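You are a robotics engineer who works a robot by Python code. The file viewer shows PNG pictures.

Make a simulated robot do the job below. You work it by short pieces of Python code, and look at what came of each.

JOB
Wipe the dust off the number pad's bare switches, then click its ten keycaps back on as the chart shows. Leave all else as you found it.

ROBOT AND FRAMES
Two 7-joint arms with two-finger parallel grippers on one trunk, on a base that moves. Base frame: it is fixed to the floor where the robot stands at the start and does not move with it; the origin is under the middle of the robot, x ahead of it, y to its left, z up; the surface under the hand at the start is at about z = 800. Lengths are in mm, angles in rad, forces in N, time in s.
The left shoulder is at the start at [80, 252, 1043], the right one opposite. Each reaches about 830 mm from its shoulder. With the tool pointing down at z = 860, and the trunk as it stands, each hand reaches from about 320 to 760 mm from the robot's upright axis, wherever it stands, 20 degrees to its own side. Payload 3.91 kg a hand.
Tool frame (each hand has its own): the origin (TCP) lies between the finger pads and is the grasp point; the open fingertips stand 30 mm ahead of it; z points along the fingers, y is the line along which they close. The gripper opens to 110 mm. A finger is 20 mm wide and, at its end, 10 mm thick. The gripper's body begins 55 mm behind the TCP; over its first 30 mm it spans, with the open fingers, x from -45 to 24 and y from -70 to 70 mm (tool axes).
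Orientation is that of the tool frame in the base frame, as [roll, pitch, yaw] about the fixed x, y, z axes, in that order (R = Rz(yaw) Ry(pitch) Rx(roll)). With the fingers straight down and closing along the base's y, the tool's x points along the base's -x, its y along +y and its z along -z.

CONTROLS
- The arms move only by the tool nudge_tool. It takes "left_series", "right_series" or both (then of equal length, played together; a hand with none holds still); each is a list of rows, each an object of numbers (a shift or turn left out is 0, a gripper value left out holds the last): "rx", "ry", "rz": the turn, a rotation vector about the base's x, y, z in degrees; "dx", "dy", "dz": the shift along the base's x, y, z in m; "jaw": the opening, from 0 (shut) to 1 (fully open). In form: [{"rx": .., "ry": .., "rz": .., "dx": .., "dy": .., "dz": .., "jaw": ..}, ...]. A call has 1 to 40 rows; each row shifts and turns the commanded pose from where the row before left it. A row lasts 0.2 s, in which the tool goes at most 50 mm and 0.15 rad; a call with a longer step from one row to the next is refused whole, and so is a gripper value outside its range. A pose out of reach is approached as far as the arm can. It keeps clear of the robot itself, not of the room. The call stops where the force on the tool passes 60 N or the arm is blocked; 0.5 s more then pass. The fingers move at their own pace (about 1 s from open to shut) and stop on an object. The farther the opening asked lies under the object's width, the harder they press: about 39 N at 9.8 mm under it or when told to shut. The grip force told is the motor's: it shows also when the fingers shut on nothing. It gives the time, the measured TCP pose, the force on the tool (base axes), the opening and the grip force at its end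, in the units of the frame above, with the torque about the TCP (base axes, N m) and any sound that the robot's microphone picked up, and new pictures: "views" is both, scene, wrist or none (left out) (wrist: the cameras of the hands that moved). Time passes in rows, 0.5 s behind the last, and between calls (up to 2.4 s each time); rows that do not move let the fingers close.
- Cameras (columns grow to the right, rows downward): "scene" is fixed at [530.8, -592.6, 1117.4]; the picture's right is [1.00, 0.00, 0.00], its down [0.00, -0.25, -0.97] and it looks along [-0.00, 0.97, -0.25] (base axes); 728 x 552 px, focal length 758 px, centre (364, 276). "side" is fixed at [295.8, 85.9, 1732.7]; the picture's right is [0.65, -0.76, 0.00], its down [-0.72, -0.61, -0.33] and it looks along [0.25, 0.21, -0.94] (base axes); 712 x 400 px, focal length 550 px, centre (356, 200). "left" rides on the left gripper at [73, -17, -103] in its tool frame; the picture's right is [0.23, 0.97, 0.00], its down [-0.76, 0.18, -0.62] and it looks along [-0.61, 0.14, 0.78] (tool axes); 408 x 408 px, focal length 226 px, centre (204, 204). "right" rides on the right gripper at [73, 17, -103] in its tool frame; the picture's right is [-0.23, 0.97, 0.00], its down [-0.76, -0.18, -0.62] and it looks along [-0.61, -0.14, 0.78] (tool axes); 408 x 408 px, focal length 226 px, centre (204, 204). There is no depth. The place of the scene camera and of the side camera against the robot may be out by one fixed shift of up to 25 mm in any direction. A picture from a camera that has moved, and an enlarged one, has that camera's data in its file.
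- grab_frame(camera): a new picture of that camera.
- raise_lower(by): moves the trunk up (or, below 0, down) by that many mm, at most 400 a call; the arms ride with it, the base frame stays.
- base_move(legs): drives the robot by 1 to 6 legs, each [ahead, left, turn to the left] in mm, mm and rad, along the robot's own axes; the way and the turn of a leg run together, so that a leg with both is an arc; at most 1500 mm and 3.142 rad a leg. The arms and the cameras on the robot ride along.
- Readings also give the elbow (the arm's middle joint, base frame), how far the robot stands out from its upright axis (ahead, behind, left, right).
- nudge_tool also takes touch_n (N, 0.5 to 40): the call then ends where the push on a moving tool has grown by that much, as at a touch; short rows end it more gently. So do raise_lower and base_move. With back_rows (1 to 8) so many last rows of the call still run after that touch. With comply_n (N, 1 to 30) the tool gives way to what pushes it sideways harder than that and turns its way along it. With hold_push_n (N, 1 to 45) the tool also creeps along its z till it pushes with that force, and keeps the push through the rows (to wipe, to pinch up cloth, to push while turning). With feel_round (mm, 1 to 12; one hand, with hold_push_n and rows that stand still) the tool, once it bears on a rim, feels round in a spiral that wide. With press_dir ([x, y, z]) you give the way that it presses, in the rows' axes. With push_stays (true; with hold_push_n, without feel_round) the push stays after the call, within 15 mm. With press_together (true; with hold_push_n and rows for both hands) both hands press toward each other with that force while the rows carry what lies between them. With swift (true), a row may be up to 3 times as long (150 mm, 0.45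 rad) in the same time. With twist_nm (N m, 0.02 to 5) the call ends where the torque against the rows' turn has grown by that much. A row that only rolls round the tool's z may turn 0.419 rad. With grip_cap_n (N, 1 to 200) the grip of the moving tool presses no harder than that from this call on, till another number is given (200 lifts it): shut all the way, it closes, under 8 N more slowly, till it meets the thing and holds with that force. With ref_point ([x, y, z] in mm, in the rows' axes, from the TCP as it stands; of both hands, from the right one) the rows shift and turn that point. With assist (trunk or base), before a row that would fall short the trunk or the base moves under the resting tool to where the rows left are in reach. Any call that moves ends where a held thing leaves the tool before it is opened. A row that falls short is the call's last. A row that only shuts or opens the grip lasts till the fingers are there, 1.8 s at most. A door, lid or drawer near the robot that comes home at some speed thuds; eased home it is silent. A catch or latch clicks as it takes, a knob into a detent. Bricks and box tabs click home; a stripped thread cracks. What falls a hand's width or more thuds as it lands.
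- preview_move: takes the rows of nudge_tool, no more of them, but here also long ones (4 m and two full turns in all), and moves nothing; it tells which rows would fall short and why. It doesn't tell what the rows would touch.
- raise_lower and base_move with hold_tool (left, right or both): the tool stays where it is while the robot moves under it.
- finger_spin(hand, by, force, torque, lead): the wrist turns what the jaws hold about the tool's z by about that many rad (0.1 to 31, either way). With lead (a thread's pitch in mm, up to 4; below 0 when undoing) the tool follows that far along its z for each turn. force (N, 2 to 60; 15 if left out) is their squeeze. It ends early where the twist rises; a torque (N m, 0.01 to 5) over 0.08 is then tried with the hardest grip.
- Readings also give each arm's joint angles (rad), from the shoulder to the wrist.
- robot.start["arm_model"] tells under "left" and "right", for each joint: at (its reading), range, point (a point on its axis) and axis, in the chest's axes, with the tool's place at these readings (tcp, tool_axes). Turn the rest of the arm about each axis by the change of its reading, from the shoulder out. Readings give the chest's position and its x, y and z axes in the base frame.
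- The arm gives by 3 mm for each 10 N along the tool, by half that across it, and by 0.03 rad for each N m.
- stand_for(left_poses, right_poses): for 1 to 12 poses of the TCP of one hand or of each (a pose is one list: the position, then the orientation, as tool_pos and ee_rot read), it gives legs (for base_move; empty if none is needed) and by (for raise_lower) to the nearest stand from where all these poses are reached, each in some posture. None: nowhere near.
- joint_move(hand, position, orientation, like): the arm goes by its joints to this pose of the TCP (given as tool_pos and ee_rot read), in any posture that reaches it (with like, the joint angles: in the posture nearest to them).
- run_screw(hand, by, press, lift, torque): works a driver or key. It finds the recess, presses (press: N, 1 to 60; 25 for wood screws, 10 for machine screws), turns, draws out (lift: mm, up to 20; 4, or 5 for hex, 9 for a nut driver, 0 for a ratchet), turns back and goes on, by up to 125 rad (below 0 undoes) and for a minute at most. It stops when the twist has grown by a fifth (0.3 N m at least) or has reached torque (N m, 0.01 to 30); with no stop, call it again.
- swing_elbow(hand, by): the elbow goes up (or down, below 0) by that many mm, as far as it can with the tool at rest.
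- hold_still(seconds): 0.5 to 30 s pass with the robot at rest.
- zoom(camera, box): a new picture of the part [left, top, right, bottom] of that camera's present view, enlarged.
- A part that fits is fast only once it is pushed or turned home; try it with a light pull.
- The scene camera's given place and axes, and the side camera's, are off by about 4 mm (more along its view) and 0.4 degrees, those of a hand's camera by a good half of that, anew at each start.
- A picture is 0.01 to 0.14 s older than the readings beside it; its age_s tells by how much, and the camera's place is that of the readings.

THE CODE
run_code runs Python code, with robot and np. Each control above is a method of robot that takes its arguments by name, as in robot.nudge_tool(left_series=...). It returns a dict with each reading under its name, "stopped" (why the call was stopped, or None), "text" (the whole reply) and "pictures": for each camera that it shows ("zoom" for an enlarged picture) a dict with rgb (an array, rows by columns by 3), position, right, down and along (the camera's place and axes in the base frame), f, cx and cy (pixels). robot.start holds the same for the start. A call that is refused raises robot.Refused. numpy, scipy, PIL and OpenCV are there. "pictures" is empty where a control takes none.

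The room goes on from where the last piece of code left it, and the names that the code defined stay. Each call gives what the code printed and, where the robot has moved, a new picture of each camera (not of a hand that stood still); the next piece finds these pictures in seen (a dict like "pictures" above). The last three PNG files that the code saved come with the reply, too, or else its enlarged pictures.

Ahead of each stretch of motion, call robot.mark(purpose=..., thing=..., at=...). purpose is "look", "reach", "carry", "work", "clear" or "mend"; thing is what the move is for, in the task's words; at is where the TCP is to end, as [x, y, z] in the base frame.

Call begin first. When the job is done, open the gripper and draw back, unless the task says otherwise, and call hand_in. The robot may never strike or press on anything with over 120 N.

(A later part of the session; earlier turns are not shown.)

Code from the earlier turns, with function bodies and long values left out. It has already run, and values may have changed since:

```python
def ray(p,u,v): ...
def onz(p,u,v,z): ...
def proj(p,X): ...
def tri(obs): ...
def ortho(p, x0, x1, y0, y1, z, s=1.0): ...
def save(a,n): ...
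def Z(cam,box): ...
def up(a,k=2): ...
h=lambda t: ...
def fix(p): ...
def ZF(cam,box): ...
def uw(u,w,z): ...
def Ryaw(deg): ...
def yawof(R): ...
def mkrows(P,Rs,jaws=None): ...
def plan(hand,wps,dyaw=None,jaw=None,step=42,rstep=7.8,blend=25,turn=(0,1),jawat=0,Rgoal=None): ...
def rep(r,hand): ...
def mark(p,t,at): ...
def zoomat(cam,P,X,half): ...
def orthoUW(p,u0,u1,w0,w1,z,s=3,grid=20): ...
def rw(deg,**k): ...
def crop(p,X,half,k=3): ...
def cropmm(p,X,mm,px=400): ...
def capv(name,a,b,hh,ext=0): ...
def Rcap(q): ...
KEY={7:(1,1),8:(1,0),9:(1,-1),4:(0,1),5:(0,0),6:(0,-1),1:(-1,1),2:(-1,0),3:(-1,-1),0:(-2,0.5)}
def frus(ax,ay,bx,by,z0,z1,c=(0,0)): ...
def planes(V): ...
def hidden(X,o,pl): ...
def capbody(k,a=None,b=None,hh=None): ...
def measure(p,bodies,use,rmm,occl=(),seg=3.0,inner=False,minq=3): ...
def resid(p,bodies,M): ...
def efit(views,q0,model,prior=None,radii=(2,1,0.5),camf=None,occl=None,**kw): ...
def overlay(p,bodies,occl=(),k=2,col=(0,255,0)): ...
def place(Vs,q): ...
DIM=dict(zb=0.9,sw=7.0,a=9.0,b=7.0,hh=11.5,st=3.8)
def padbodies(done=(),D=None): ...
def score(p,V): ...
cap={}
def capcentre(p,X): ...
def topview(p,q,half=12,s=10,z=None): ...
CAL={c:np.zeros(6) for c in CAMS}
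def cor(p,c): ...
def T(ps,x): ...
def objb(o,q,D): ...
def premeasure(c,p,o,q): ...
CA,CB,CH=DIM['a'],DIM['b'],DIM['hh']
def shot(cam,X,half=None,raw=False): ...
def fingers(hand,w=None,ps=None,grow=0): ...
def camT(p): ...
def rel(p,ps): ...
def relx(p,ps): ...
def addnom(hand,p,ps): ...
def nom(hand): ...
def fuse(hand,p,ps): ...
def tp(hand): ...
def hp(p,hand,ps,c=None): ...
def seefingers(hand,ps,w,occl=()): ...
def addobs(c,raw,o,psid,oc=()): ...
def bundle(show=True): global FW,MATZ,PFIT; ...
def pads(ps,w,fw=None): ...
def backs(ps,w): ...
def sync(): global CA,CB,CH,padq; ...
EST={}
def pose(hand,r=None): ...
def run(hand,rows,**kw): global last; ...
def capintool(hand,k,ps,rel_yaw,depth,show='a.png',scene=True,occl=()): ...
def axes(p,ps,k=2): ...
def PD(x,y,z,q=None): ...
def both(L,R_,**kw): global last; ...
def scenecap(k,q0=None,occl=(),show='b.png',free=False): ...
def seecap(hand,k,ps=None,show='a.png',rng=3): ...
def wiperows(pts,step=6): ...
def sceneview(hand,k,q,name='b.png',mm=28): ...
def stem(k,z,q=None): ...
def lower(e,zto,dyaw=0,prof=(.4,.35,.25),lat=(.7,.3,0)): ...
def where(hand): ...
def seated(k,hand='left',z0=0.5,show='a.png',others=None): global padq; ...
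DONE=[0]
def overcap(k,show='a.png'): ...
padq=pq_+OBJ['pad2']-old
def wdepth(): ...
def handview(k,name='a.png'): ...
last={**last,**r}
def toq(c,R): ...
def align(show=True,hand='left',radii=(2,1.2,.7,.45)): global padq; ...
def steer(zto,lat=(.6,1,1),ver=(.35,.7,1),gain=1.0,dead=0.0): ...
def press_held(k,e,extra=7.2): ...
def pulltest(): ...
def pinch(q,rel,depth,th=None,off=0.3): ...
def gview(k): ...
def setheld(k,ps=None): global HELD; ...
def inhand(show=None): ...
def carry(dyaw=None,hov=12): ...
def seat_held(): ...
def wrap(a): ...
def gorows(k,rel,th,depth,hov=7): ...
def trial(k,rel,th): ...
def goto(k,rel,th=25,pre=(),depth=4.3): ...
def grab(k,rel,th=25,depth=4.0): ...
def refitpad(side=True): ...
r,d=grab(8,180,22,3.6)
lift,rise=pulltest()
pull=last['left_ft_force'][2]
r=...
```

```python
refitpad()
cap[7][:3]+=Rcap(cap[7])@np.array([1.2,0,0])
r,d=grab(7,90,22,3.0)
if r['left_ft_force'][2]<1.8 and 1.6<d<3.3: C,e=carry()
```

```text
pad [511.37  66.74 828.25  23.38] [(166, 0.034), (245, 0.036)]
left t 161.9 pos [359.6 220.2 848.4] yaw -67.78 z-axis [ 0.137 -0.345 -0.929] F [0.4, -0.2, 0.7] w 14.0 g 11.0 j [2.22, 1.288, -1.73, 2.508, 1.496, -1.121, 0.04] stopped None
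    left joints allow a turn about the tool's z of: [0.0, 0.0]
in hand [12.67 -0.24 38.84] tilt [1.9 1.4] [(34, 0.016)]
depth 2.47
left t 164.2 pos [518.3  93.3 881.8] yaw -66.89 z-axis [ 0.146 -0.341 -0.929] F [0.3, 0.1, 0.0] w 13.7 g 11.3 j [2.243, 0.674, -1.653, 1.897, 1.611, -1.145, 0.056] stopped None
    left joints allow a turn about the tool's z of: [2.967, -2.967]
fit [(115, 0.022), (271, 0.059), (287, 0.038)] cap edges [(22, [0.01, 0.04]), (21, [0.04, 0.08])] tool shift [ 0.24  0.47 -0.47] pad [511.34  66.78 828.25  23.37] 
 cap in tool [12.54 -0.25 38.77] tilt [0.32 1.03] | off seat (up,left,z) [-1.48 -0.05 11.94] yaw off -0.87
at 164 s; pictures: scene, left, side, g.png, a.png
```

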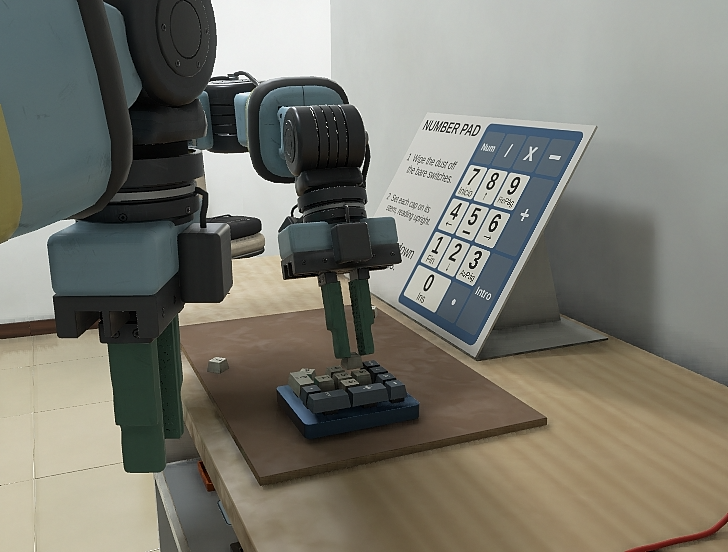

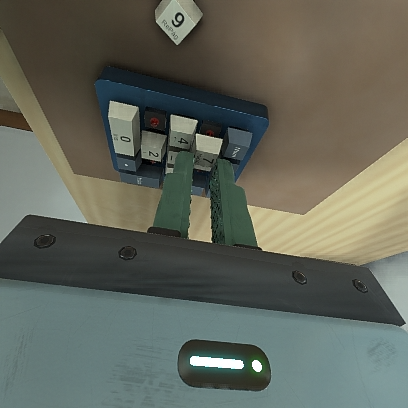

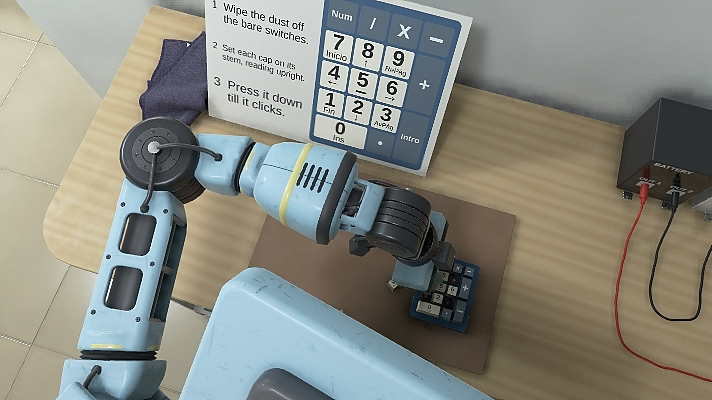

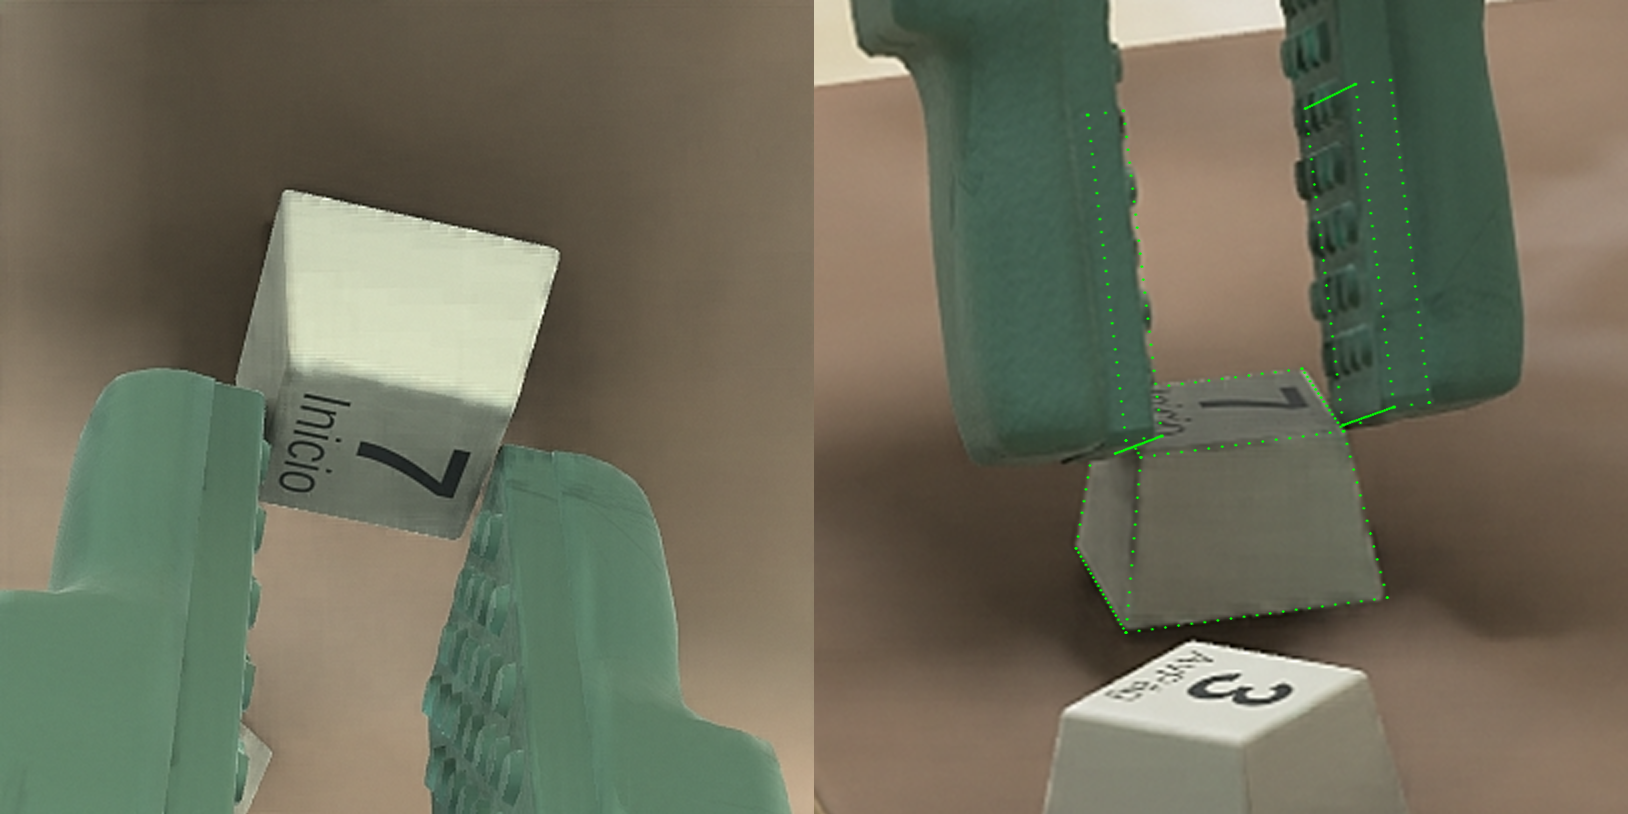

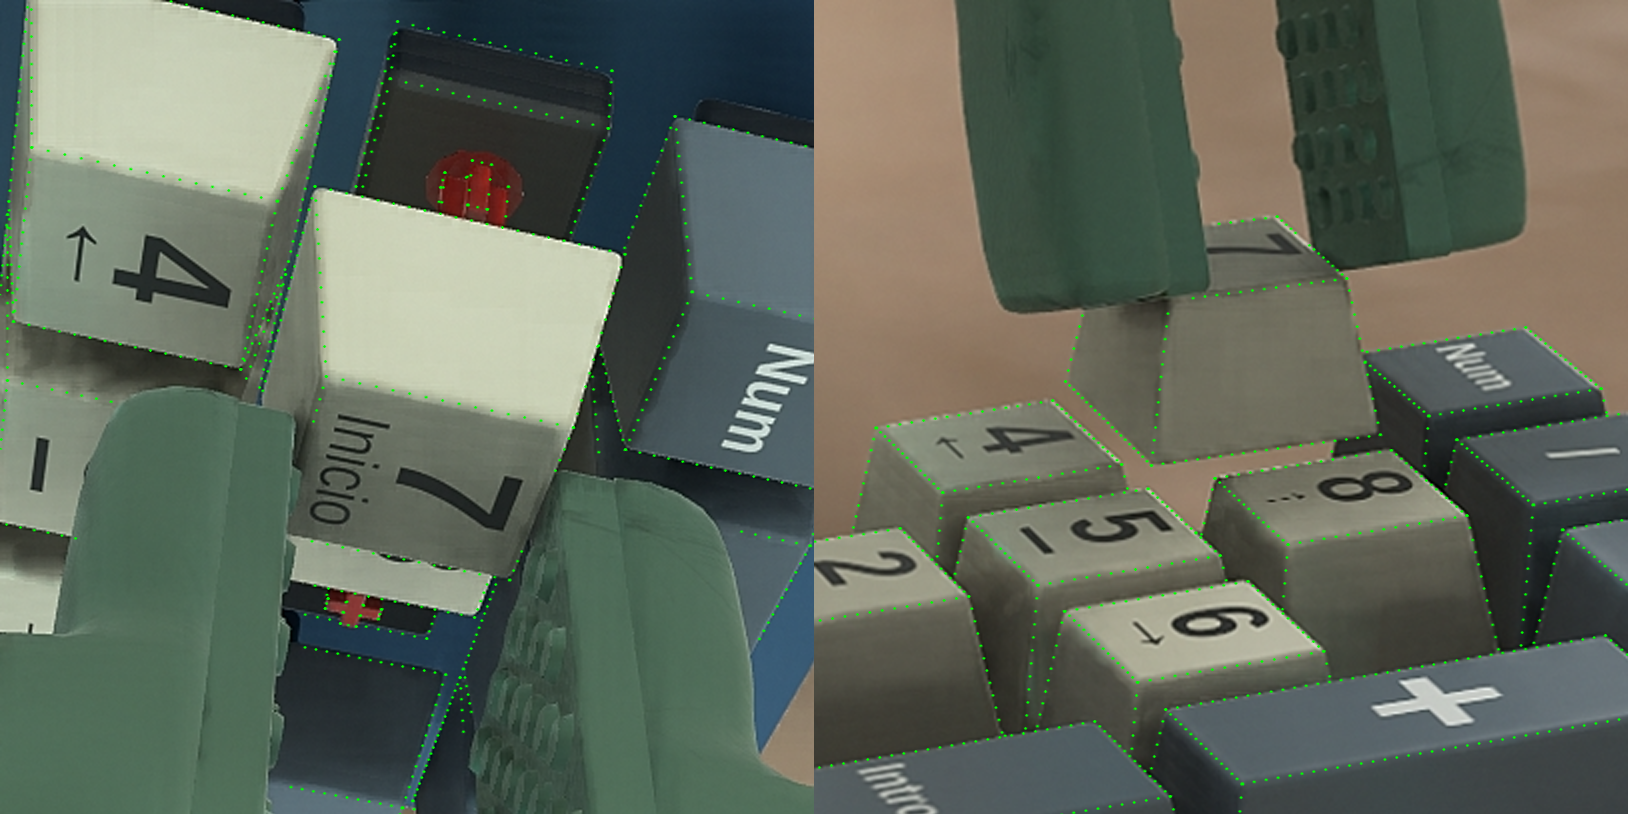

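```python
def align2(show=True,hand='left',radii=(1.6,1,.6,.4)):
    """as align, with the cap taken as fixed in the hand"""
    global padq
    k=HELD['k'];ps=tp(hand);w=last[hand+'_gripper_width'];c=T(ps,HELD['t']);qc=toq(c,ps[1]@HELD['R'])
    raws=[shot(hand,c+[0,0,6],42,raw=True),shot(hand,PD(5,-8,833),95,raw=True),shot('scene',(PD(5,-10,838)+c)/2,60,raw=True)]
    tool=lambda x:(ps[0]+x[:3],ps[1]);cq=lambda x:np.r_[c+x[:3],qc[3:]];pq=lambda x:padq+[x[3],x[4],0,x[5],0,0]
    PB,n_=padbodies(DONE);keys=list(KEY);usec=list(range(7))+[7+keys.index(d) for d in DONE]
    def model(x,i):
        B=place(PB,pq(x))+place([capbody(k)],cq(x));m=len(B)-1
        return B+fingers(hand,w+0.8,tool(x),grow=0.4),([m,m,m]+usec if i==2 else usec)
    camf=lambda x,i:hp(raws[i],hand,tool(x)) if i<2 else cor(raws[i],CAL['scene'])
    x,st,Ms=efit(raws,np.zeros(6),model,prior=np.array([.15,.15,.15,.1,.1,.2]),radii=radii,camf=camf,seg=2.0)
    padq=pq(x);C=cq(x);tl=tool(x);EST[hand]=tl;x[3:]=0
    e=Rcap(padq).T@(C[:3]-stem(k,padq[2]+DIM['zb']))
    print('fit',st,'tilt',C[4:].round(2),'| off seat',e.round(2),'yaw off %.2f'%((C[3]-padq[3]+180)%360-180),'tips over keys %.2f'%tipgap())
    if show:
        ims=[]
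        for i in (0,2):
            B,_=model(x,i);p=camf(x,i)
            if i==2: p=cropmm(p,C[:3],30,408)
            ims.append(overlay(p,B[:-5],B[-5:])[:814,:814])
        save(np.hstack(ims),'a.png')
    return C,e
def tipgap(): return min(T(EST['left'],(10,s*17,30))[2] for s in(1,-1))-(padq[2]+DIM['zb']+CH)
def set_shallow():
    r=run('left',steer(6.5,dead=1.5));C,e=align2(False)
    r=run('left',steer(e[2]-tipgap()+0.35,lat=(.7,.8,.8),ver=(.35,.7,1),dead=2.5),touch_n=2);return align2()
C,e=set_shallow()
```

```text
left t 165.1 pos [520.1  94.5 876.4] yaw -66.27 z-axis [ 0.151 -0.339 -0.929] F [-0.2, 0.1, 0.2] w 13.7 g 11.0 j [2.234, 0.675, -1.658, 1.895, 1.597, -1.138, 0.063] stopped None
    left joints allow a turn about the tool's z of: [2.967, -2.967]
fit [(72, 0.032), (211, 0.066), (268, 0.039)] tilt [0.29 0.97] | off seat [0.16 0.56 6.68] yaw off -0.33 tips over keys 4.06
left t 166.2 pos [519.7  94.4 872.3] yaw -66.27 z-axis [ 0.151 -0.339 -0.929] F [0.0, 0.0, -1.6] w 13.7 g 11.4 j [2.227, 0.675, -1.66, 1.895, 1.59, -1.133, 0.065] stopped None
    left joints allow a turn about the tool's z of: [2.967, -2.967]
fit [(60, 0.039), (201, 0.061), (246, 0.037)] tilt [0.31 1.02] | off seat [0.15 0.42 2.77] yaw off -0.34 tips over keys 0.16
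at 166 s; pictures: scene, left, side, a.png
```

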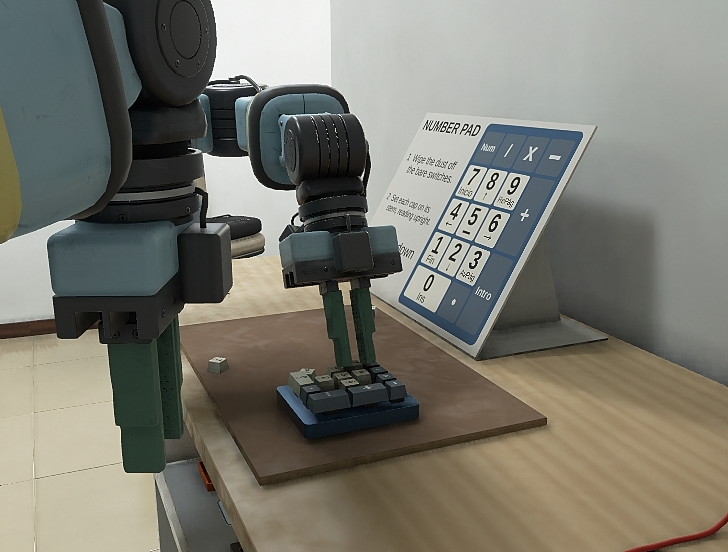

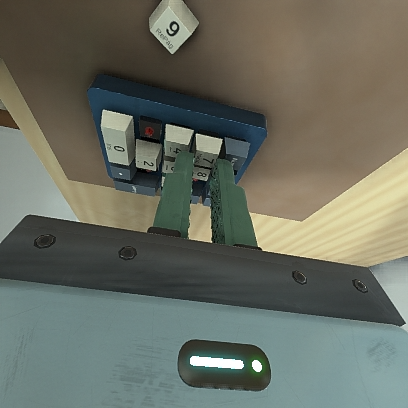

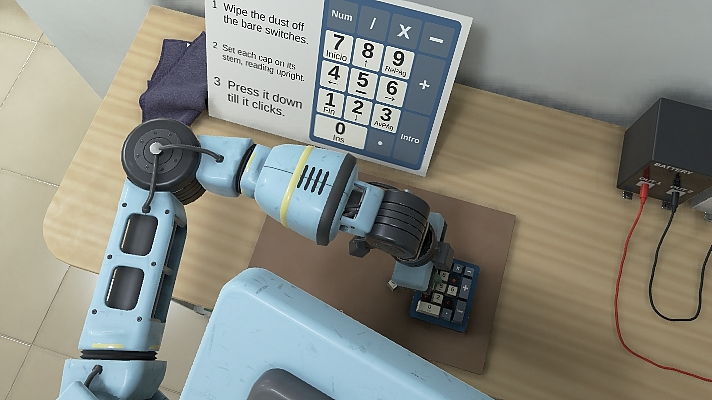

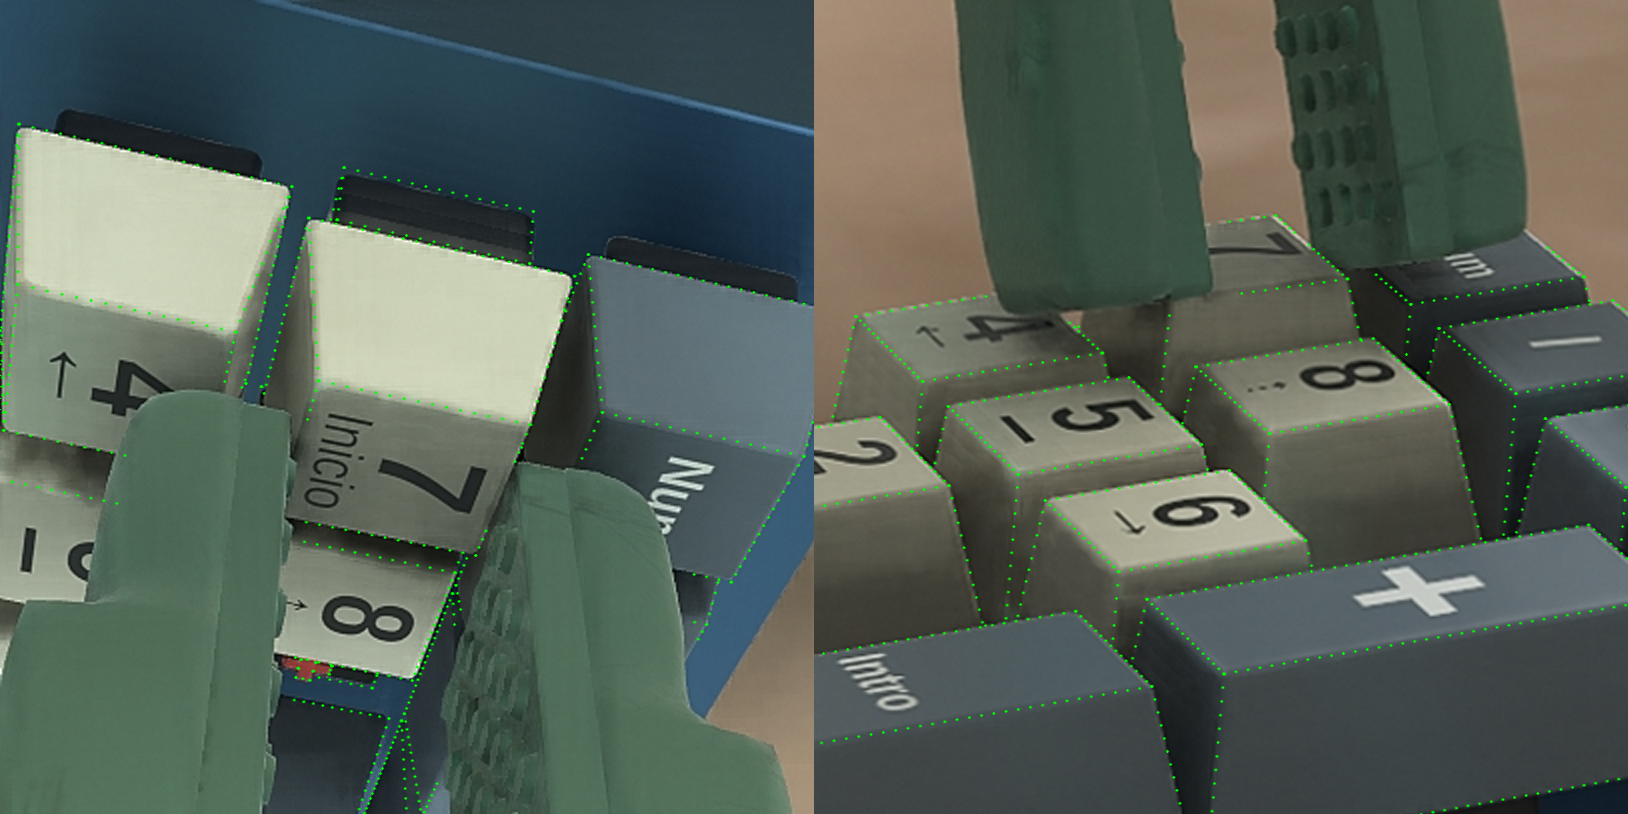

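```python
def letgo():
    k=HELD['k'];mark('work','keycap %d'%k,pose('left')[0])
    r=run('left',[dict(jaw=18/110),dict(dz=.0035)]);return seated(k,z0=1.5)
C,e=letgo();print(tipgap())
```

```text
left t 167.2 pos [520.1  93.6 876.2] yaw -66.27 z-axis [ 0.151 -0.339 -0.929] F [0.3, 0.4, -0.1] w 17.5 g 0.0 j [2.232, 0.674, -1.656, 1.895, 1.595, -1.138, 0.066] stopped None
    left joints allow a turn about the tool's z of: [2.967, -2.967]
fit [(73, 0.027), (198, 0.091), (205, 0.039)] tool shift [ 0.29  0.22 -0.37] tool over stem [ -0.12  -8.77 847.99] 
 cap 7 tilt [0.63 0.5 ] off seat [0.04 0.2  1.31] yaw off -0.11
3.9031464633081896
at 167 s; pictures: scene, left, side, a.png
```

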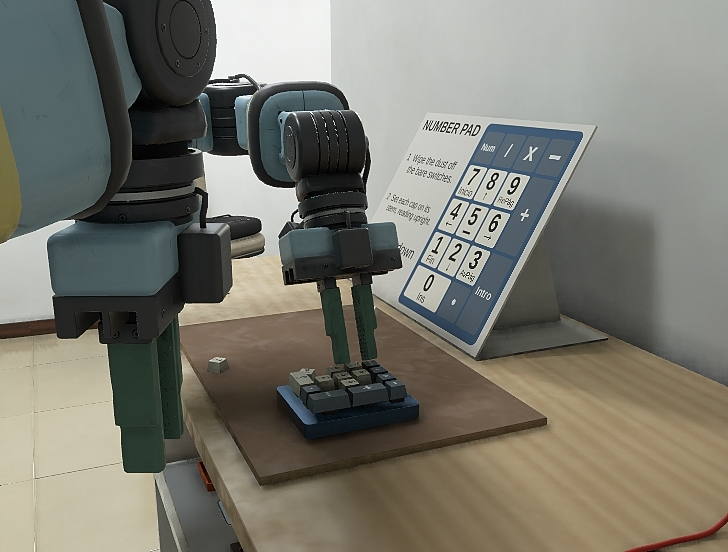

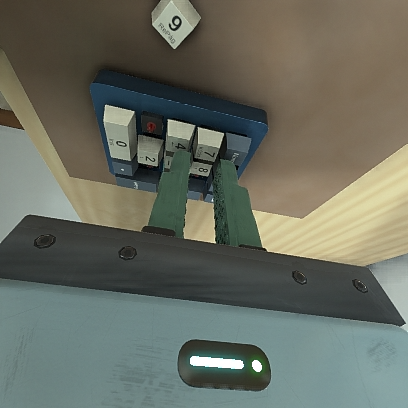

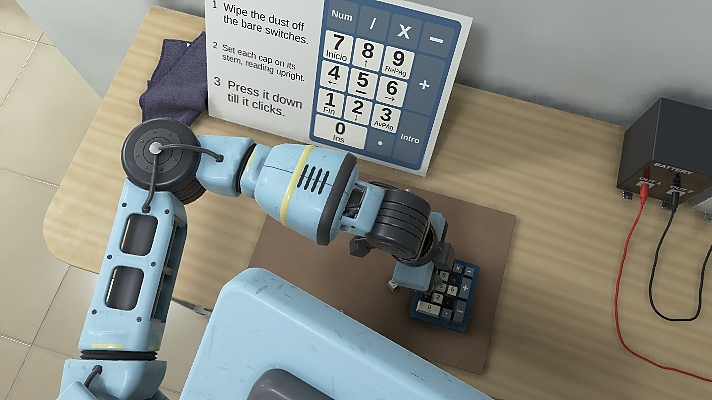

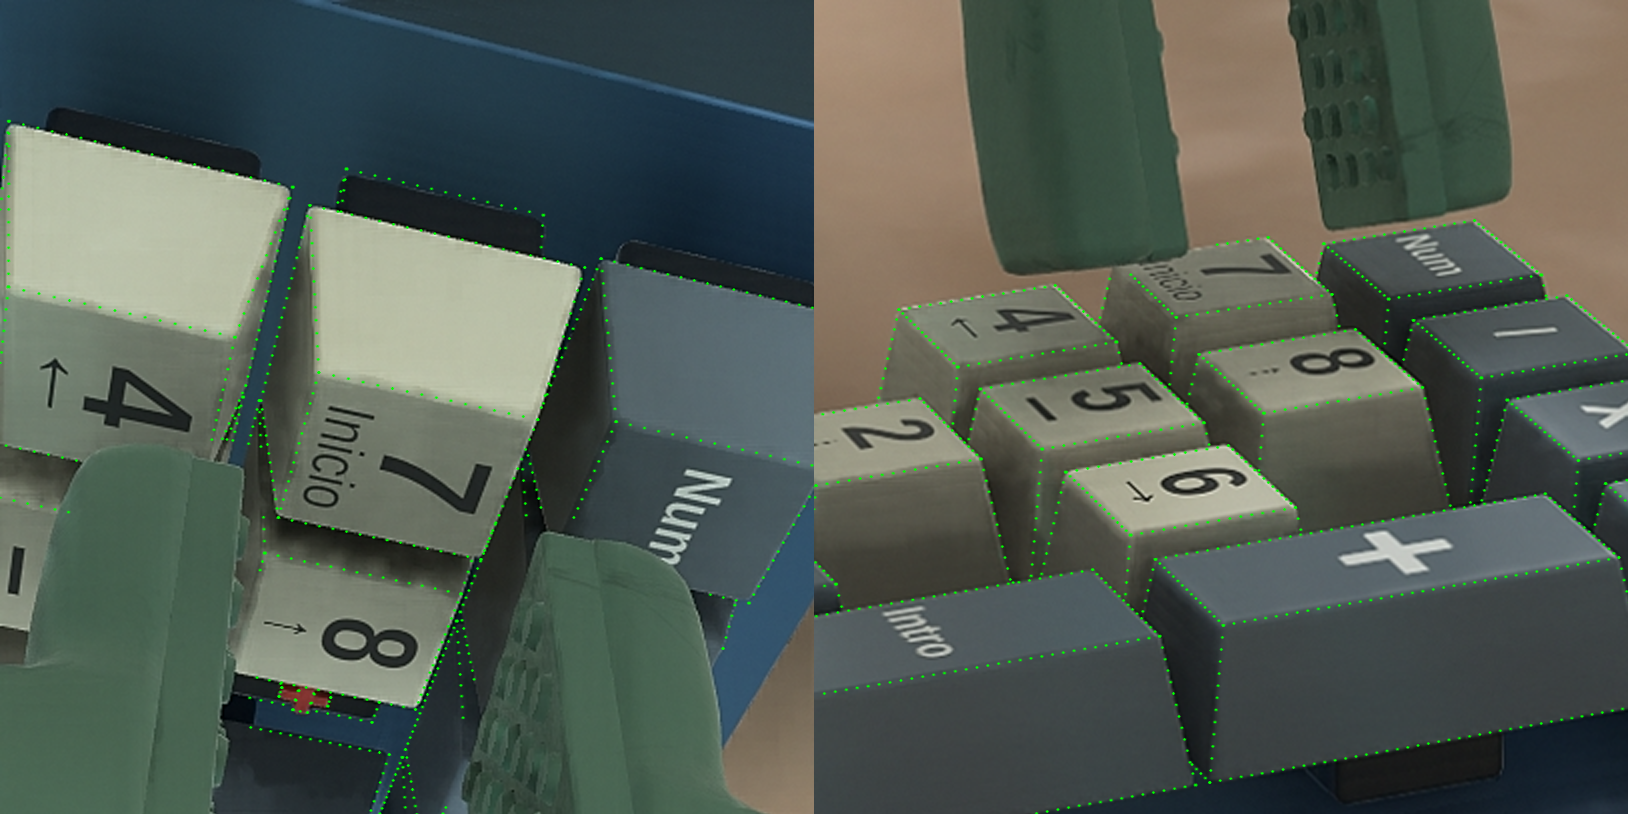

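```python
def press_top():
    k=HELD['k'];g=tipgap();c=T(EST['left'],(10,0,30));l=(stem(k,0)-c)[:2]/1000
    if np.linalg.norm(l)<.0007: l*=0
    mark('work','keycap %d'%k,pose('left')[0]-[0,0,g])
    d=g+7.6;r=run('left',[dict(jaw=0),dict(dx=float(l[0]),dy=float(l[1]),dz=-d/7000)]+[dict(dz=-d/7000)]*6,touch_n=19);where('left');return r
r=press_top()
```

```text
left t 169.8 pos [519.9  95.5 871.6] yaw -66.35 z-axis [ 0.157 -0.343 -0.926] F [-0.7, 2.0, 13.5] w 0.2 g 0.0 j [2.22, 0.677, -1.656, 1.899, 1.581, -1.129, 0.066] stopped None
    left joints allow a turn about the tool's z of: [2.967, -2.967] | heard: snap
F [-0.7  2.  13.5] torque [0.02, 0.04, -0.02] bears at (up,left) -2.5 -2.3
at 170 s; pictures: scene, left, side
```

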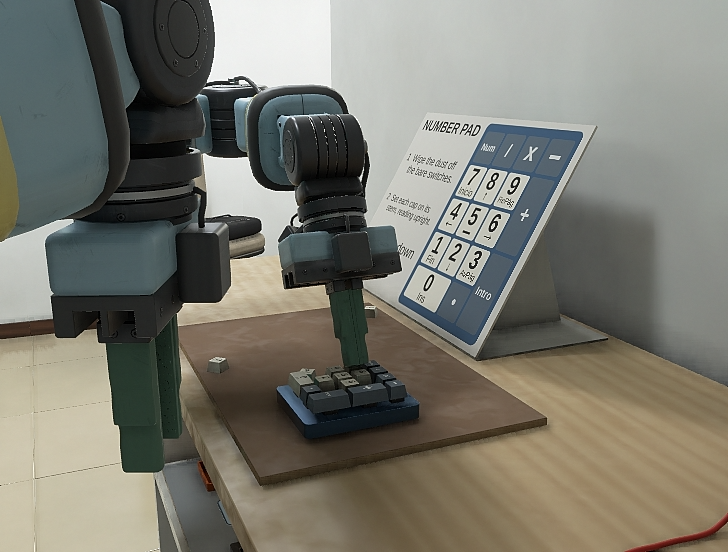

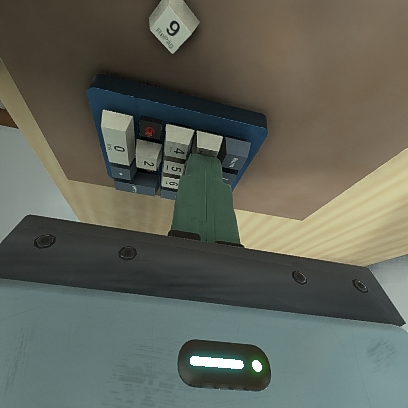

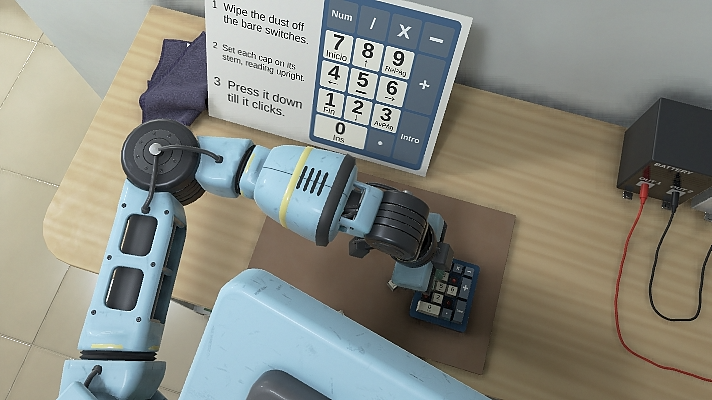

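```python
def pressed():
    ps=tp('left');EST['left']=(ps[0]-[0,0,last['left_ft_force'][2]*0.55],ps[1])
def levels(side=True):
    """height of each fitted cap against the keys that were never off"""
    PB,n_=padbodies(DONE);keys=list(KEY);p=shot('scene',PD(0,-8,836));oc=fingers('left',ps=tp('left'),grow=1);out={}
    for k in DONE:
        ik=7+keys.index(k)
        def model(x,i):
            B=list(PB);B[ik]=B[ik]+[0,0,x[0]];return place(B,padq),[ik]
        x,st,_=efit([p],[0.0],model,radii=(1.6,.8,.4),occl=[oc],seg=1.5);out[k]=(round(float(x[0]),2),st[0][0])
    print('levels',out);save(overlay(p,place(PB,padq),oc),'l.png')
DONE.append(7);trial(9,90,22);pressed();r=goto(9,90,22,(),3);refitpad(False);levels();overcap(9)
```

```text
9 90 22 every row is in reach
left t 172.2 pos [469.6 130.  858.7] yaw -12.24 z-axis [ 0.361 -0.083 -0.929] F [0.1, 0.4, 0.7] w 24.0 g 0.0 j [2.29, 0.709, -1.759, 2.222, 1.223, -1.332, 1.36] stopped None
    left joints allow a turn about the tool's z of: [4.538, -1.745]
pad [511.37  66.8  828.25  23.34] [(172, 0.03)]
levels {0: (-0.01, 46), 6: (0.09, 17), 5: (0.08, 14), 2: (0.07, 20), 4: (0.08, 17), 8: (0.09, 19), 7: (0.1, 14)}
cap 9 [471.06 130.7   78.15] moved by [-0.07  0.66  0.38] [(30, 0.035)]
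fit [(24, 0.043), (10, 0.015)] tool shift [-0.09 -0.35  0.03] tips from cap top (cap axes) [-1.5  -9.27 11.21]
at 172 s; pictures: scene, left, side, l.png, a.png
```

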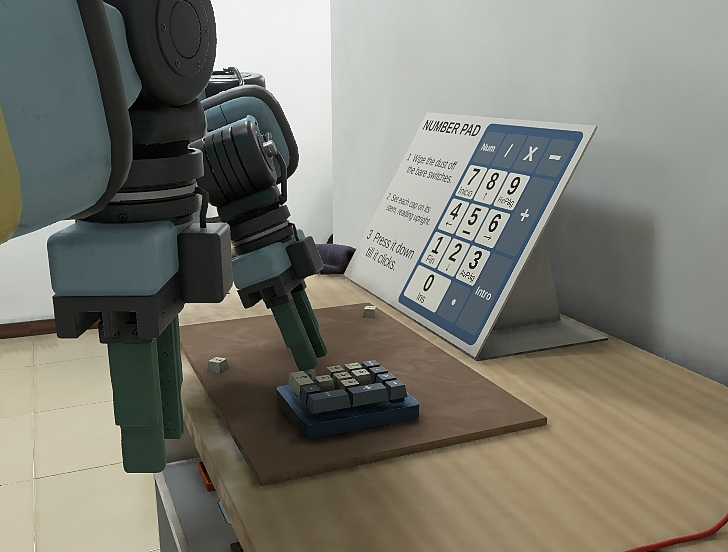

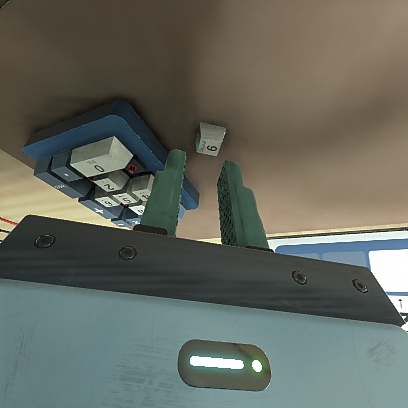

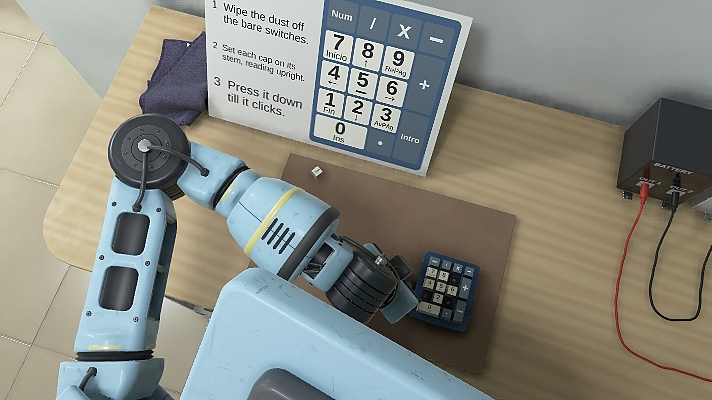

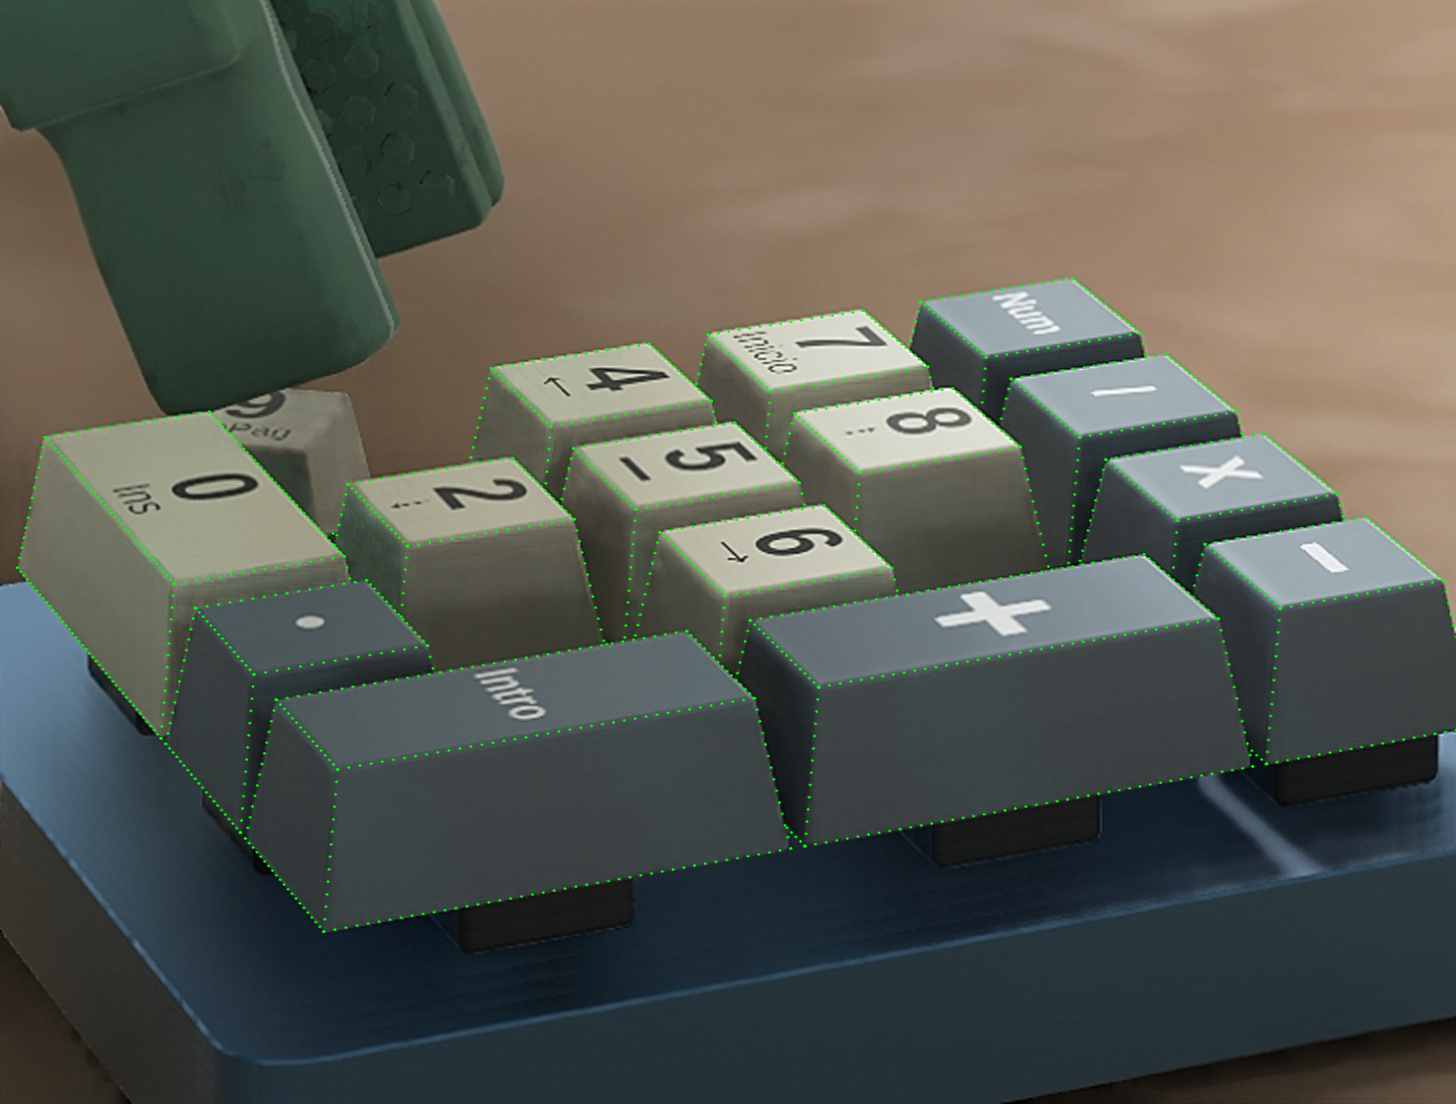

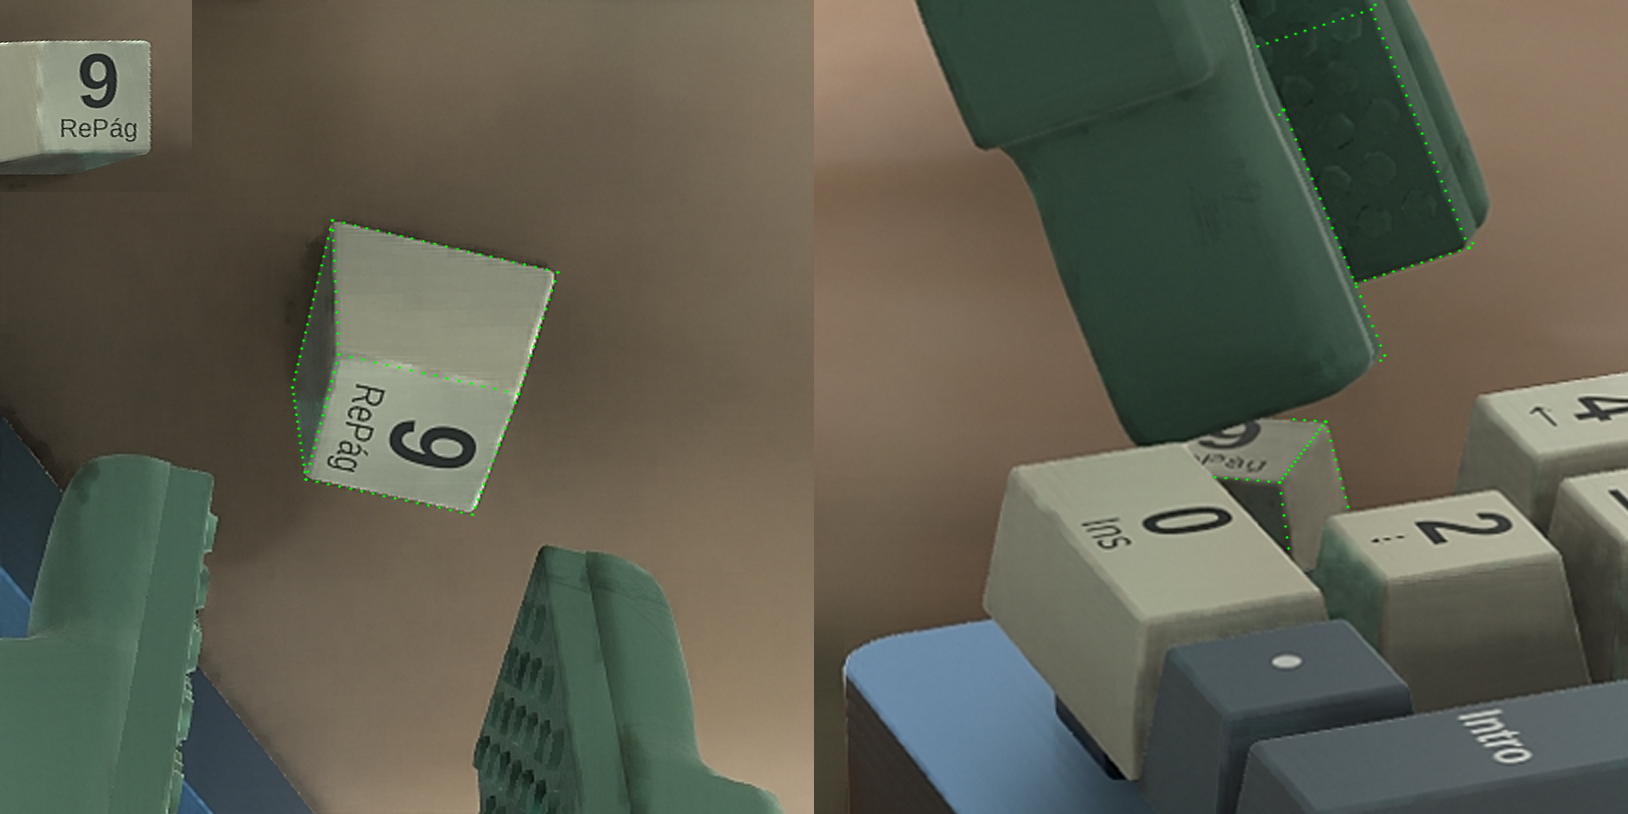

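```python
r,d=grab(9,90,22,3.0)
if r['left_ft_force'][2]<1.8 and 1.6<d<3.3: C,e=carry()
```

```text
left t 174.1 pos [470.3 131.4 849.6] yaw -12.41 z-axis [ 0.366 -0.083 -0.927] F [0.0, 0.4, -0.1] w 13.6 g 10.5 j [2.269, 0.712, -1.773, 2.227, 1.183, -1.323, 1.368] stopped None
    left joints allow a turn about the tool's z of: [4.538, -1.745]
in hand [13.31 -0.14 38.58] tilt [1.5 0.4] [(30, 0.011)]
depth 2.47
left t 176.4 pos [536.   59.  882.6] yaw -66.66 z-axis [ 0.152 -0.341 -0.928] F [-0.3, 0.6, -0.2] w 13.6 g 10.4 j [2.251, 0.562, -1.667, 1.794, 1.616, -1.127, 0.07] stopped None
    left joints allow a turn about the tool's z of: [2.967, -2.967]
fit [(105, 0.03), (354, 0.077), (234, 0.038)] cap edges [(22, [0.03, 0.04]), (18, [0.03, 0.05])] tool shift [ 0.72  0.4  -1.24] pad [511.35  66.82 828.25  23.36] 
 cap in tool [13.14 -0.11 38.84] tilt [0.32 0.01] | off seat (up,left,z) [ 1.72  0.63 11.6 ] yaw off 0.12
at 176 s; pictures: scene, left, side, g.png, a.png
```

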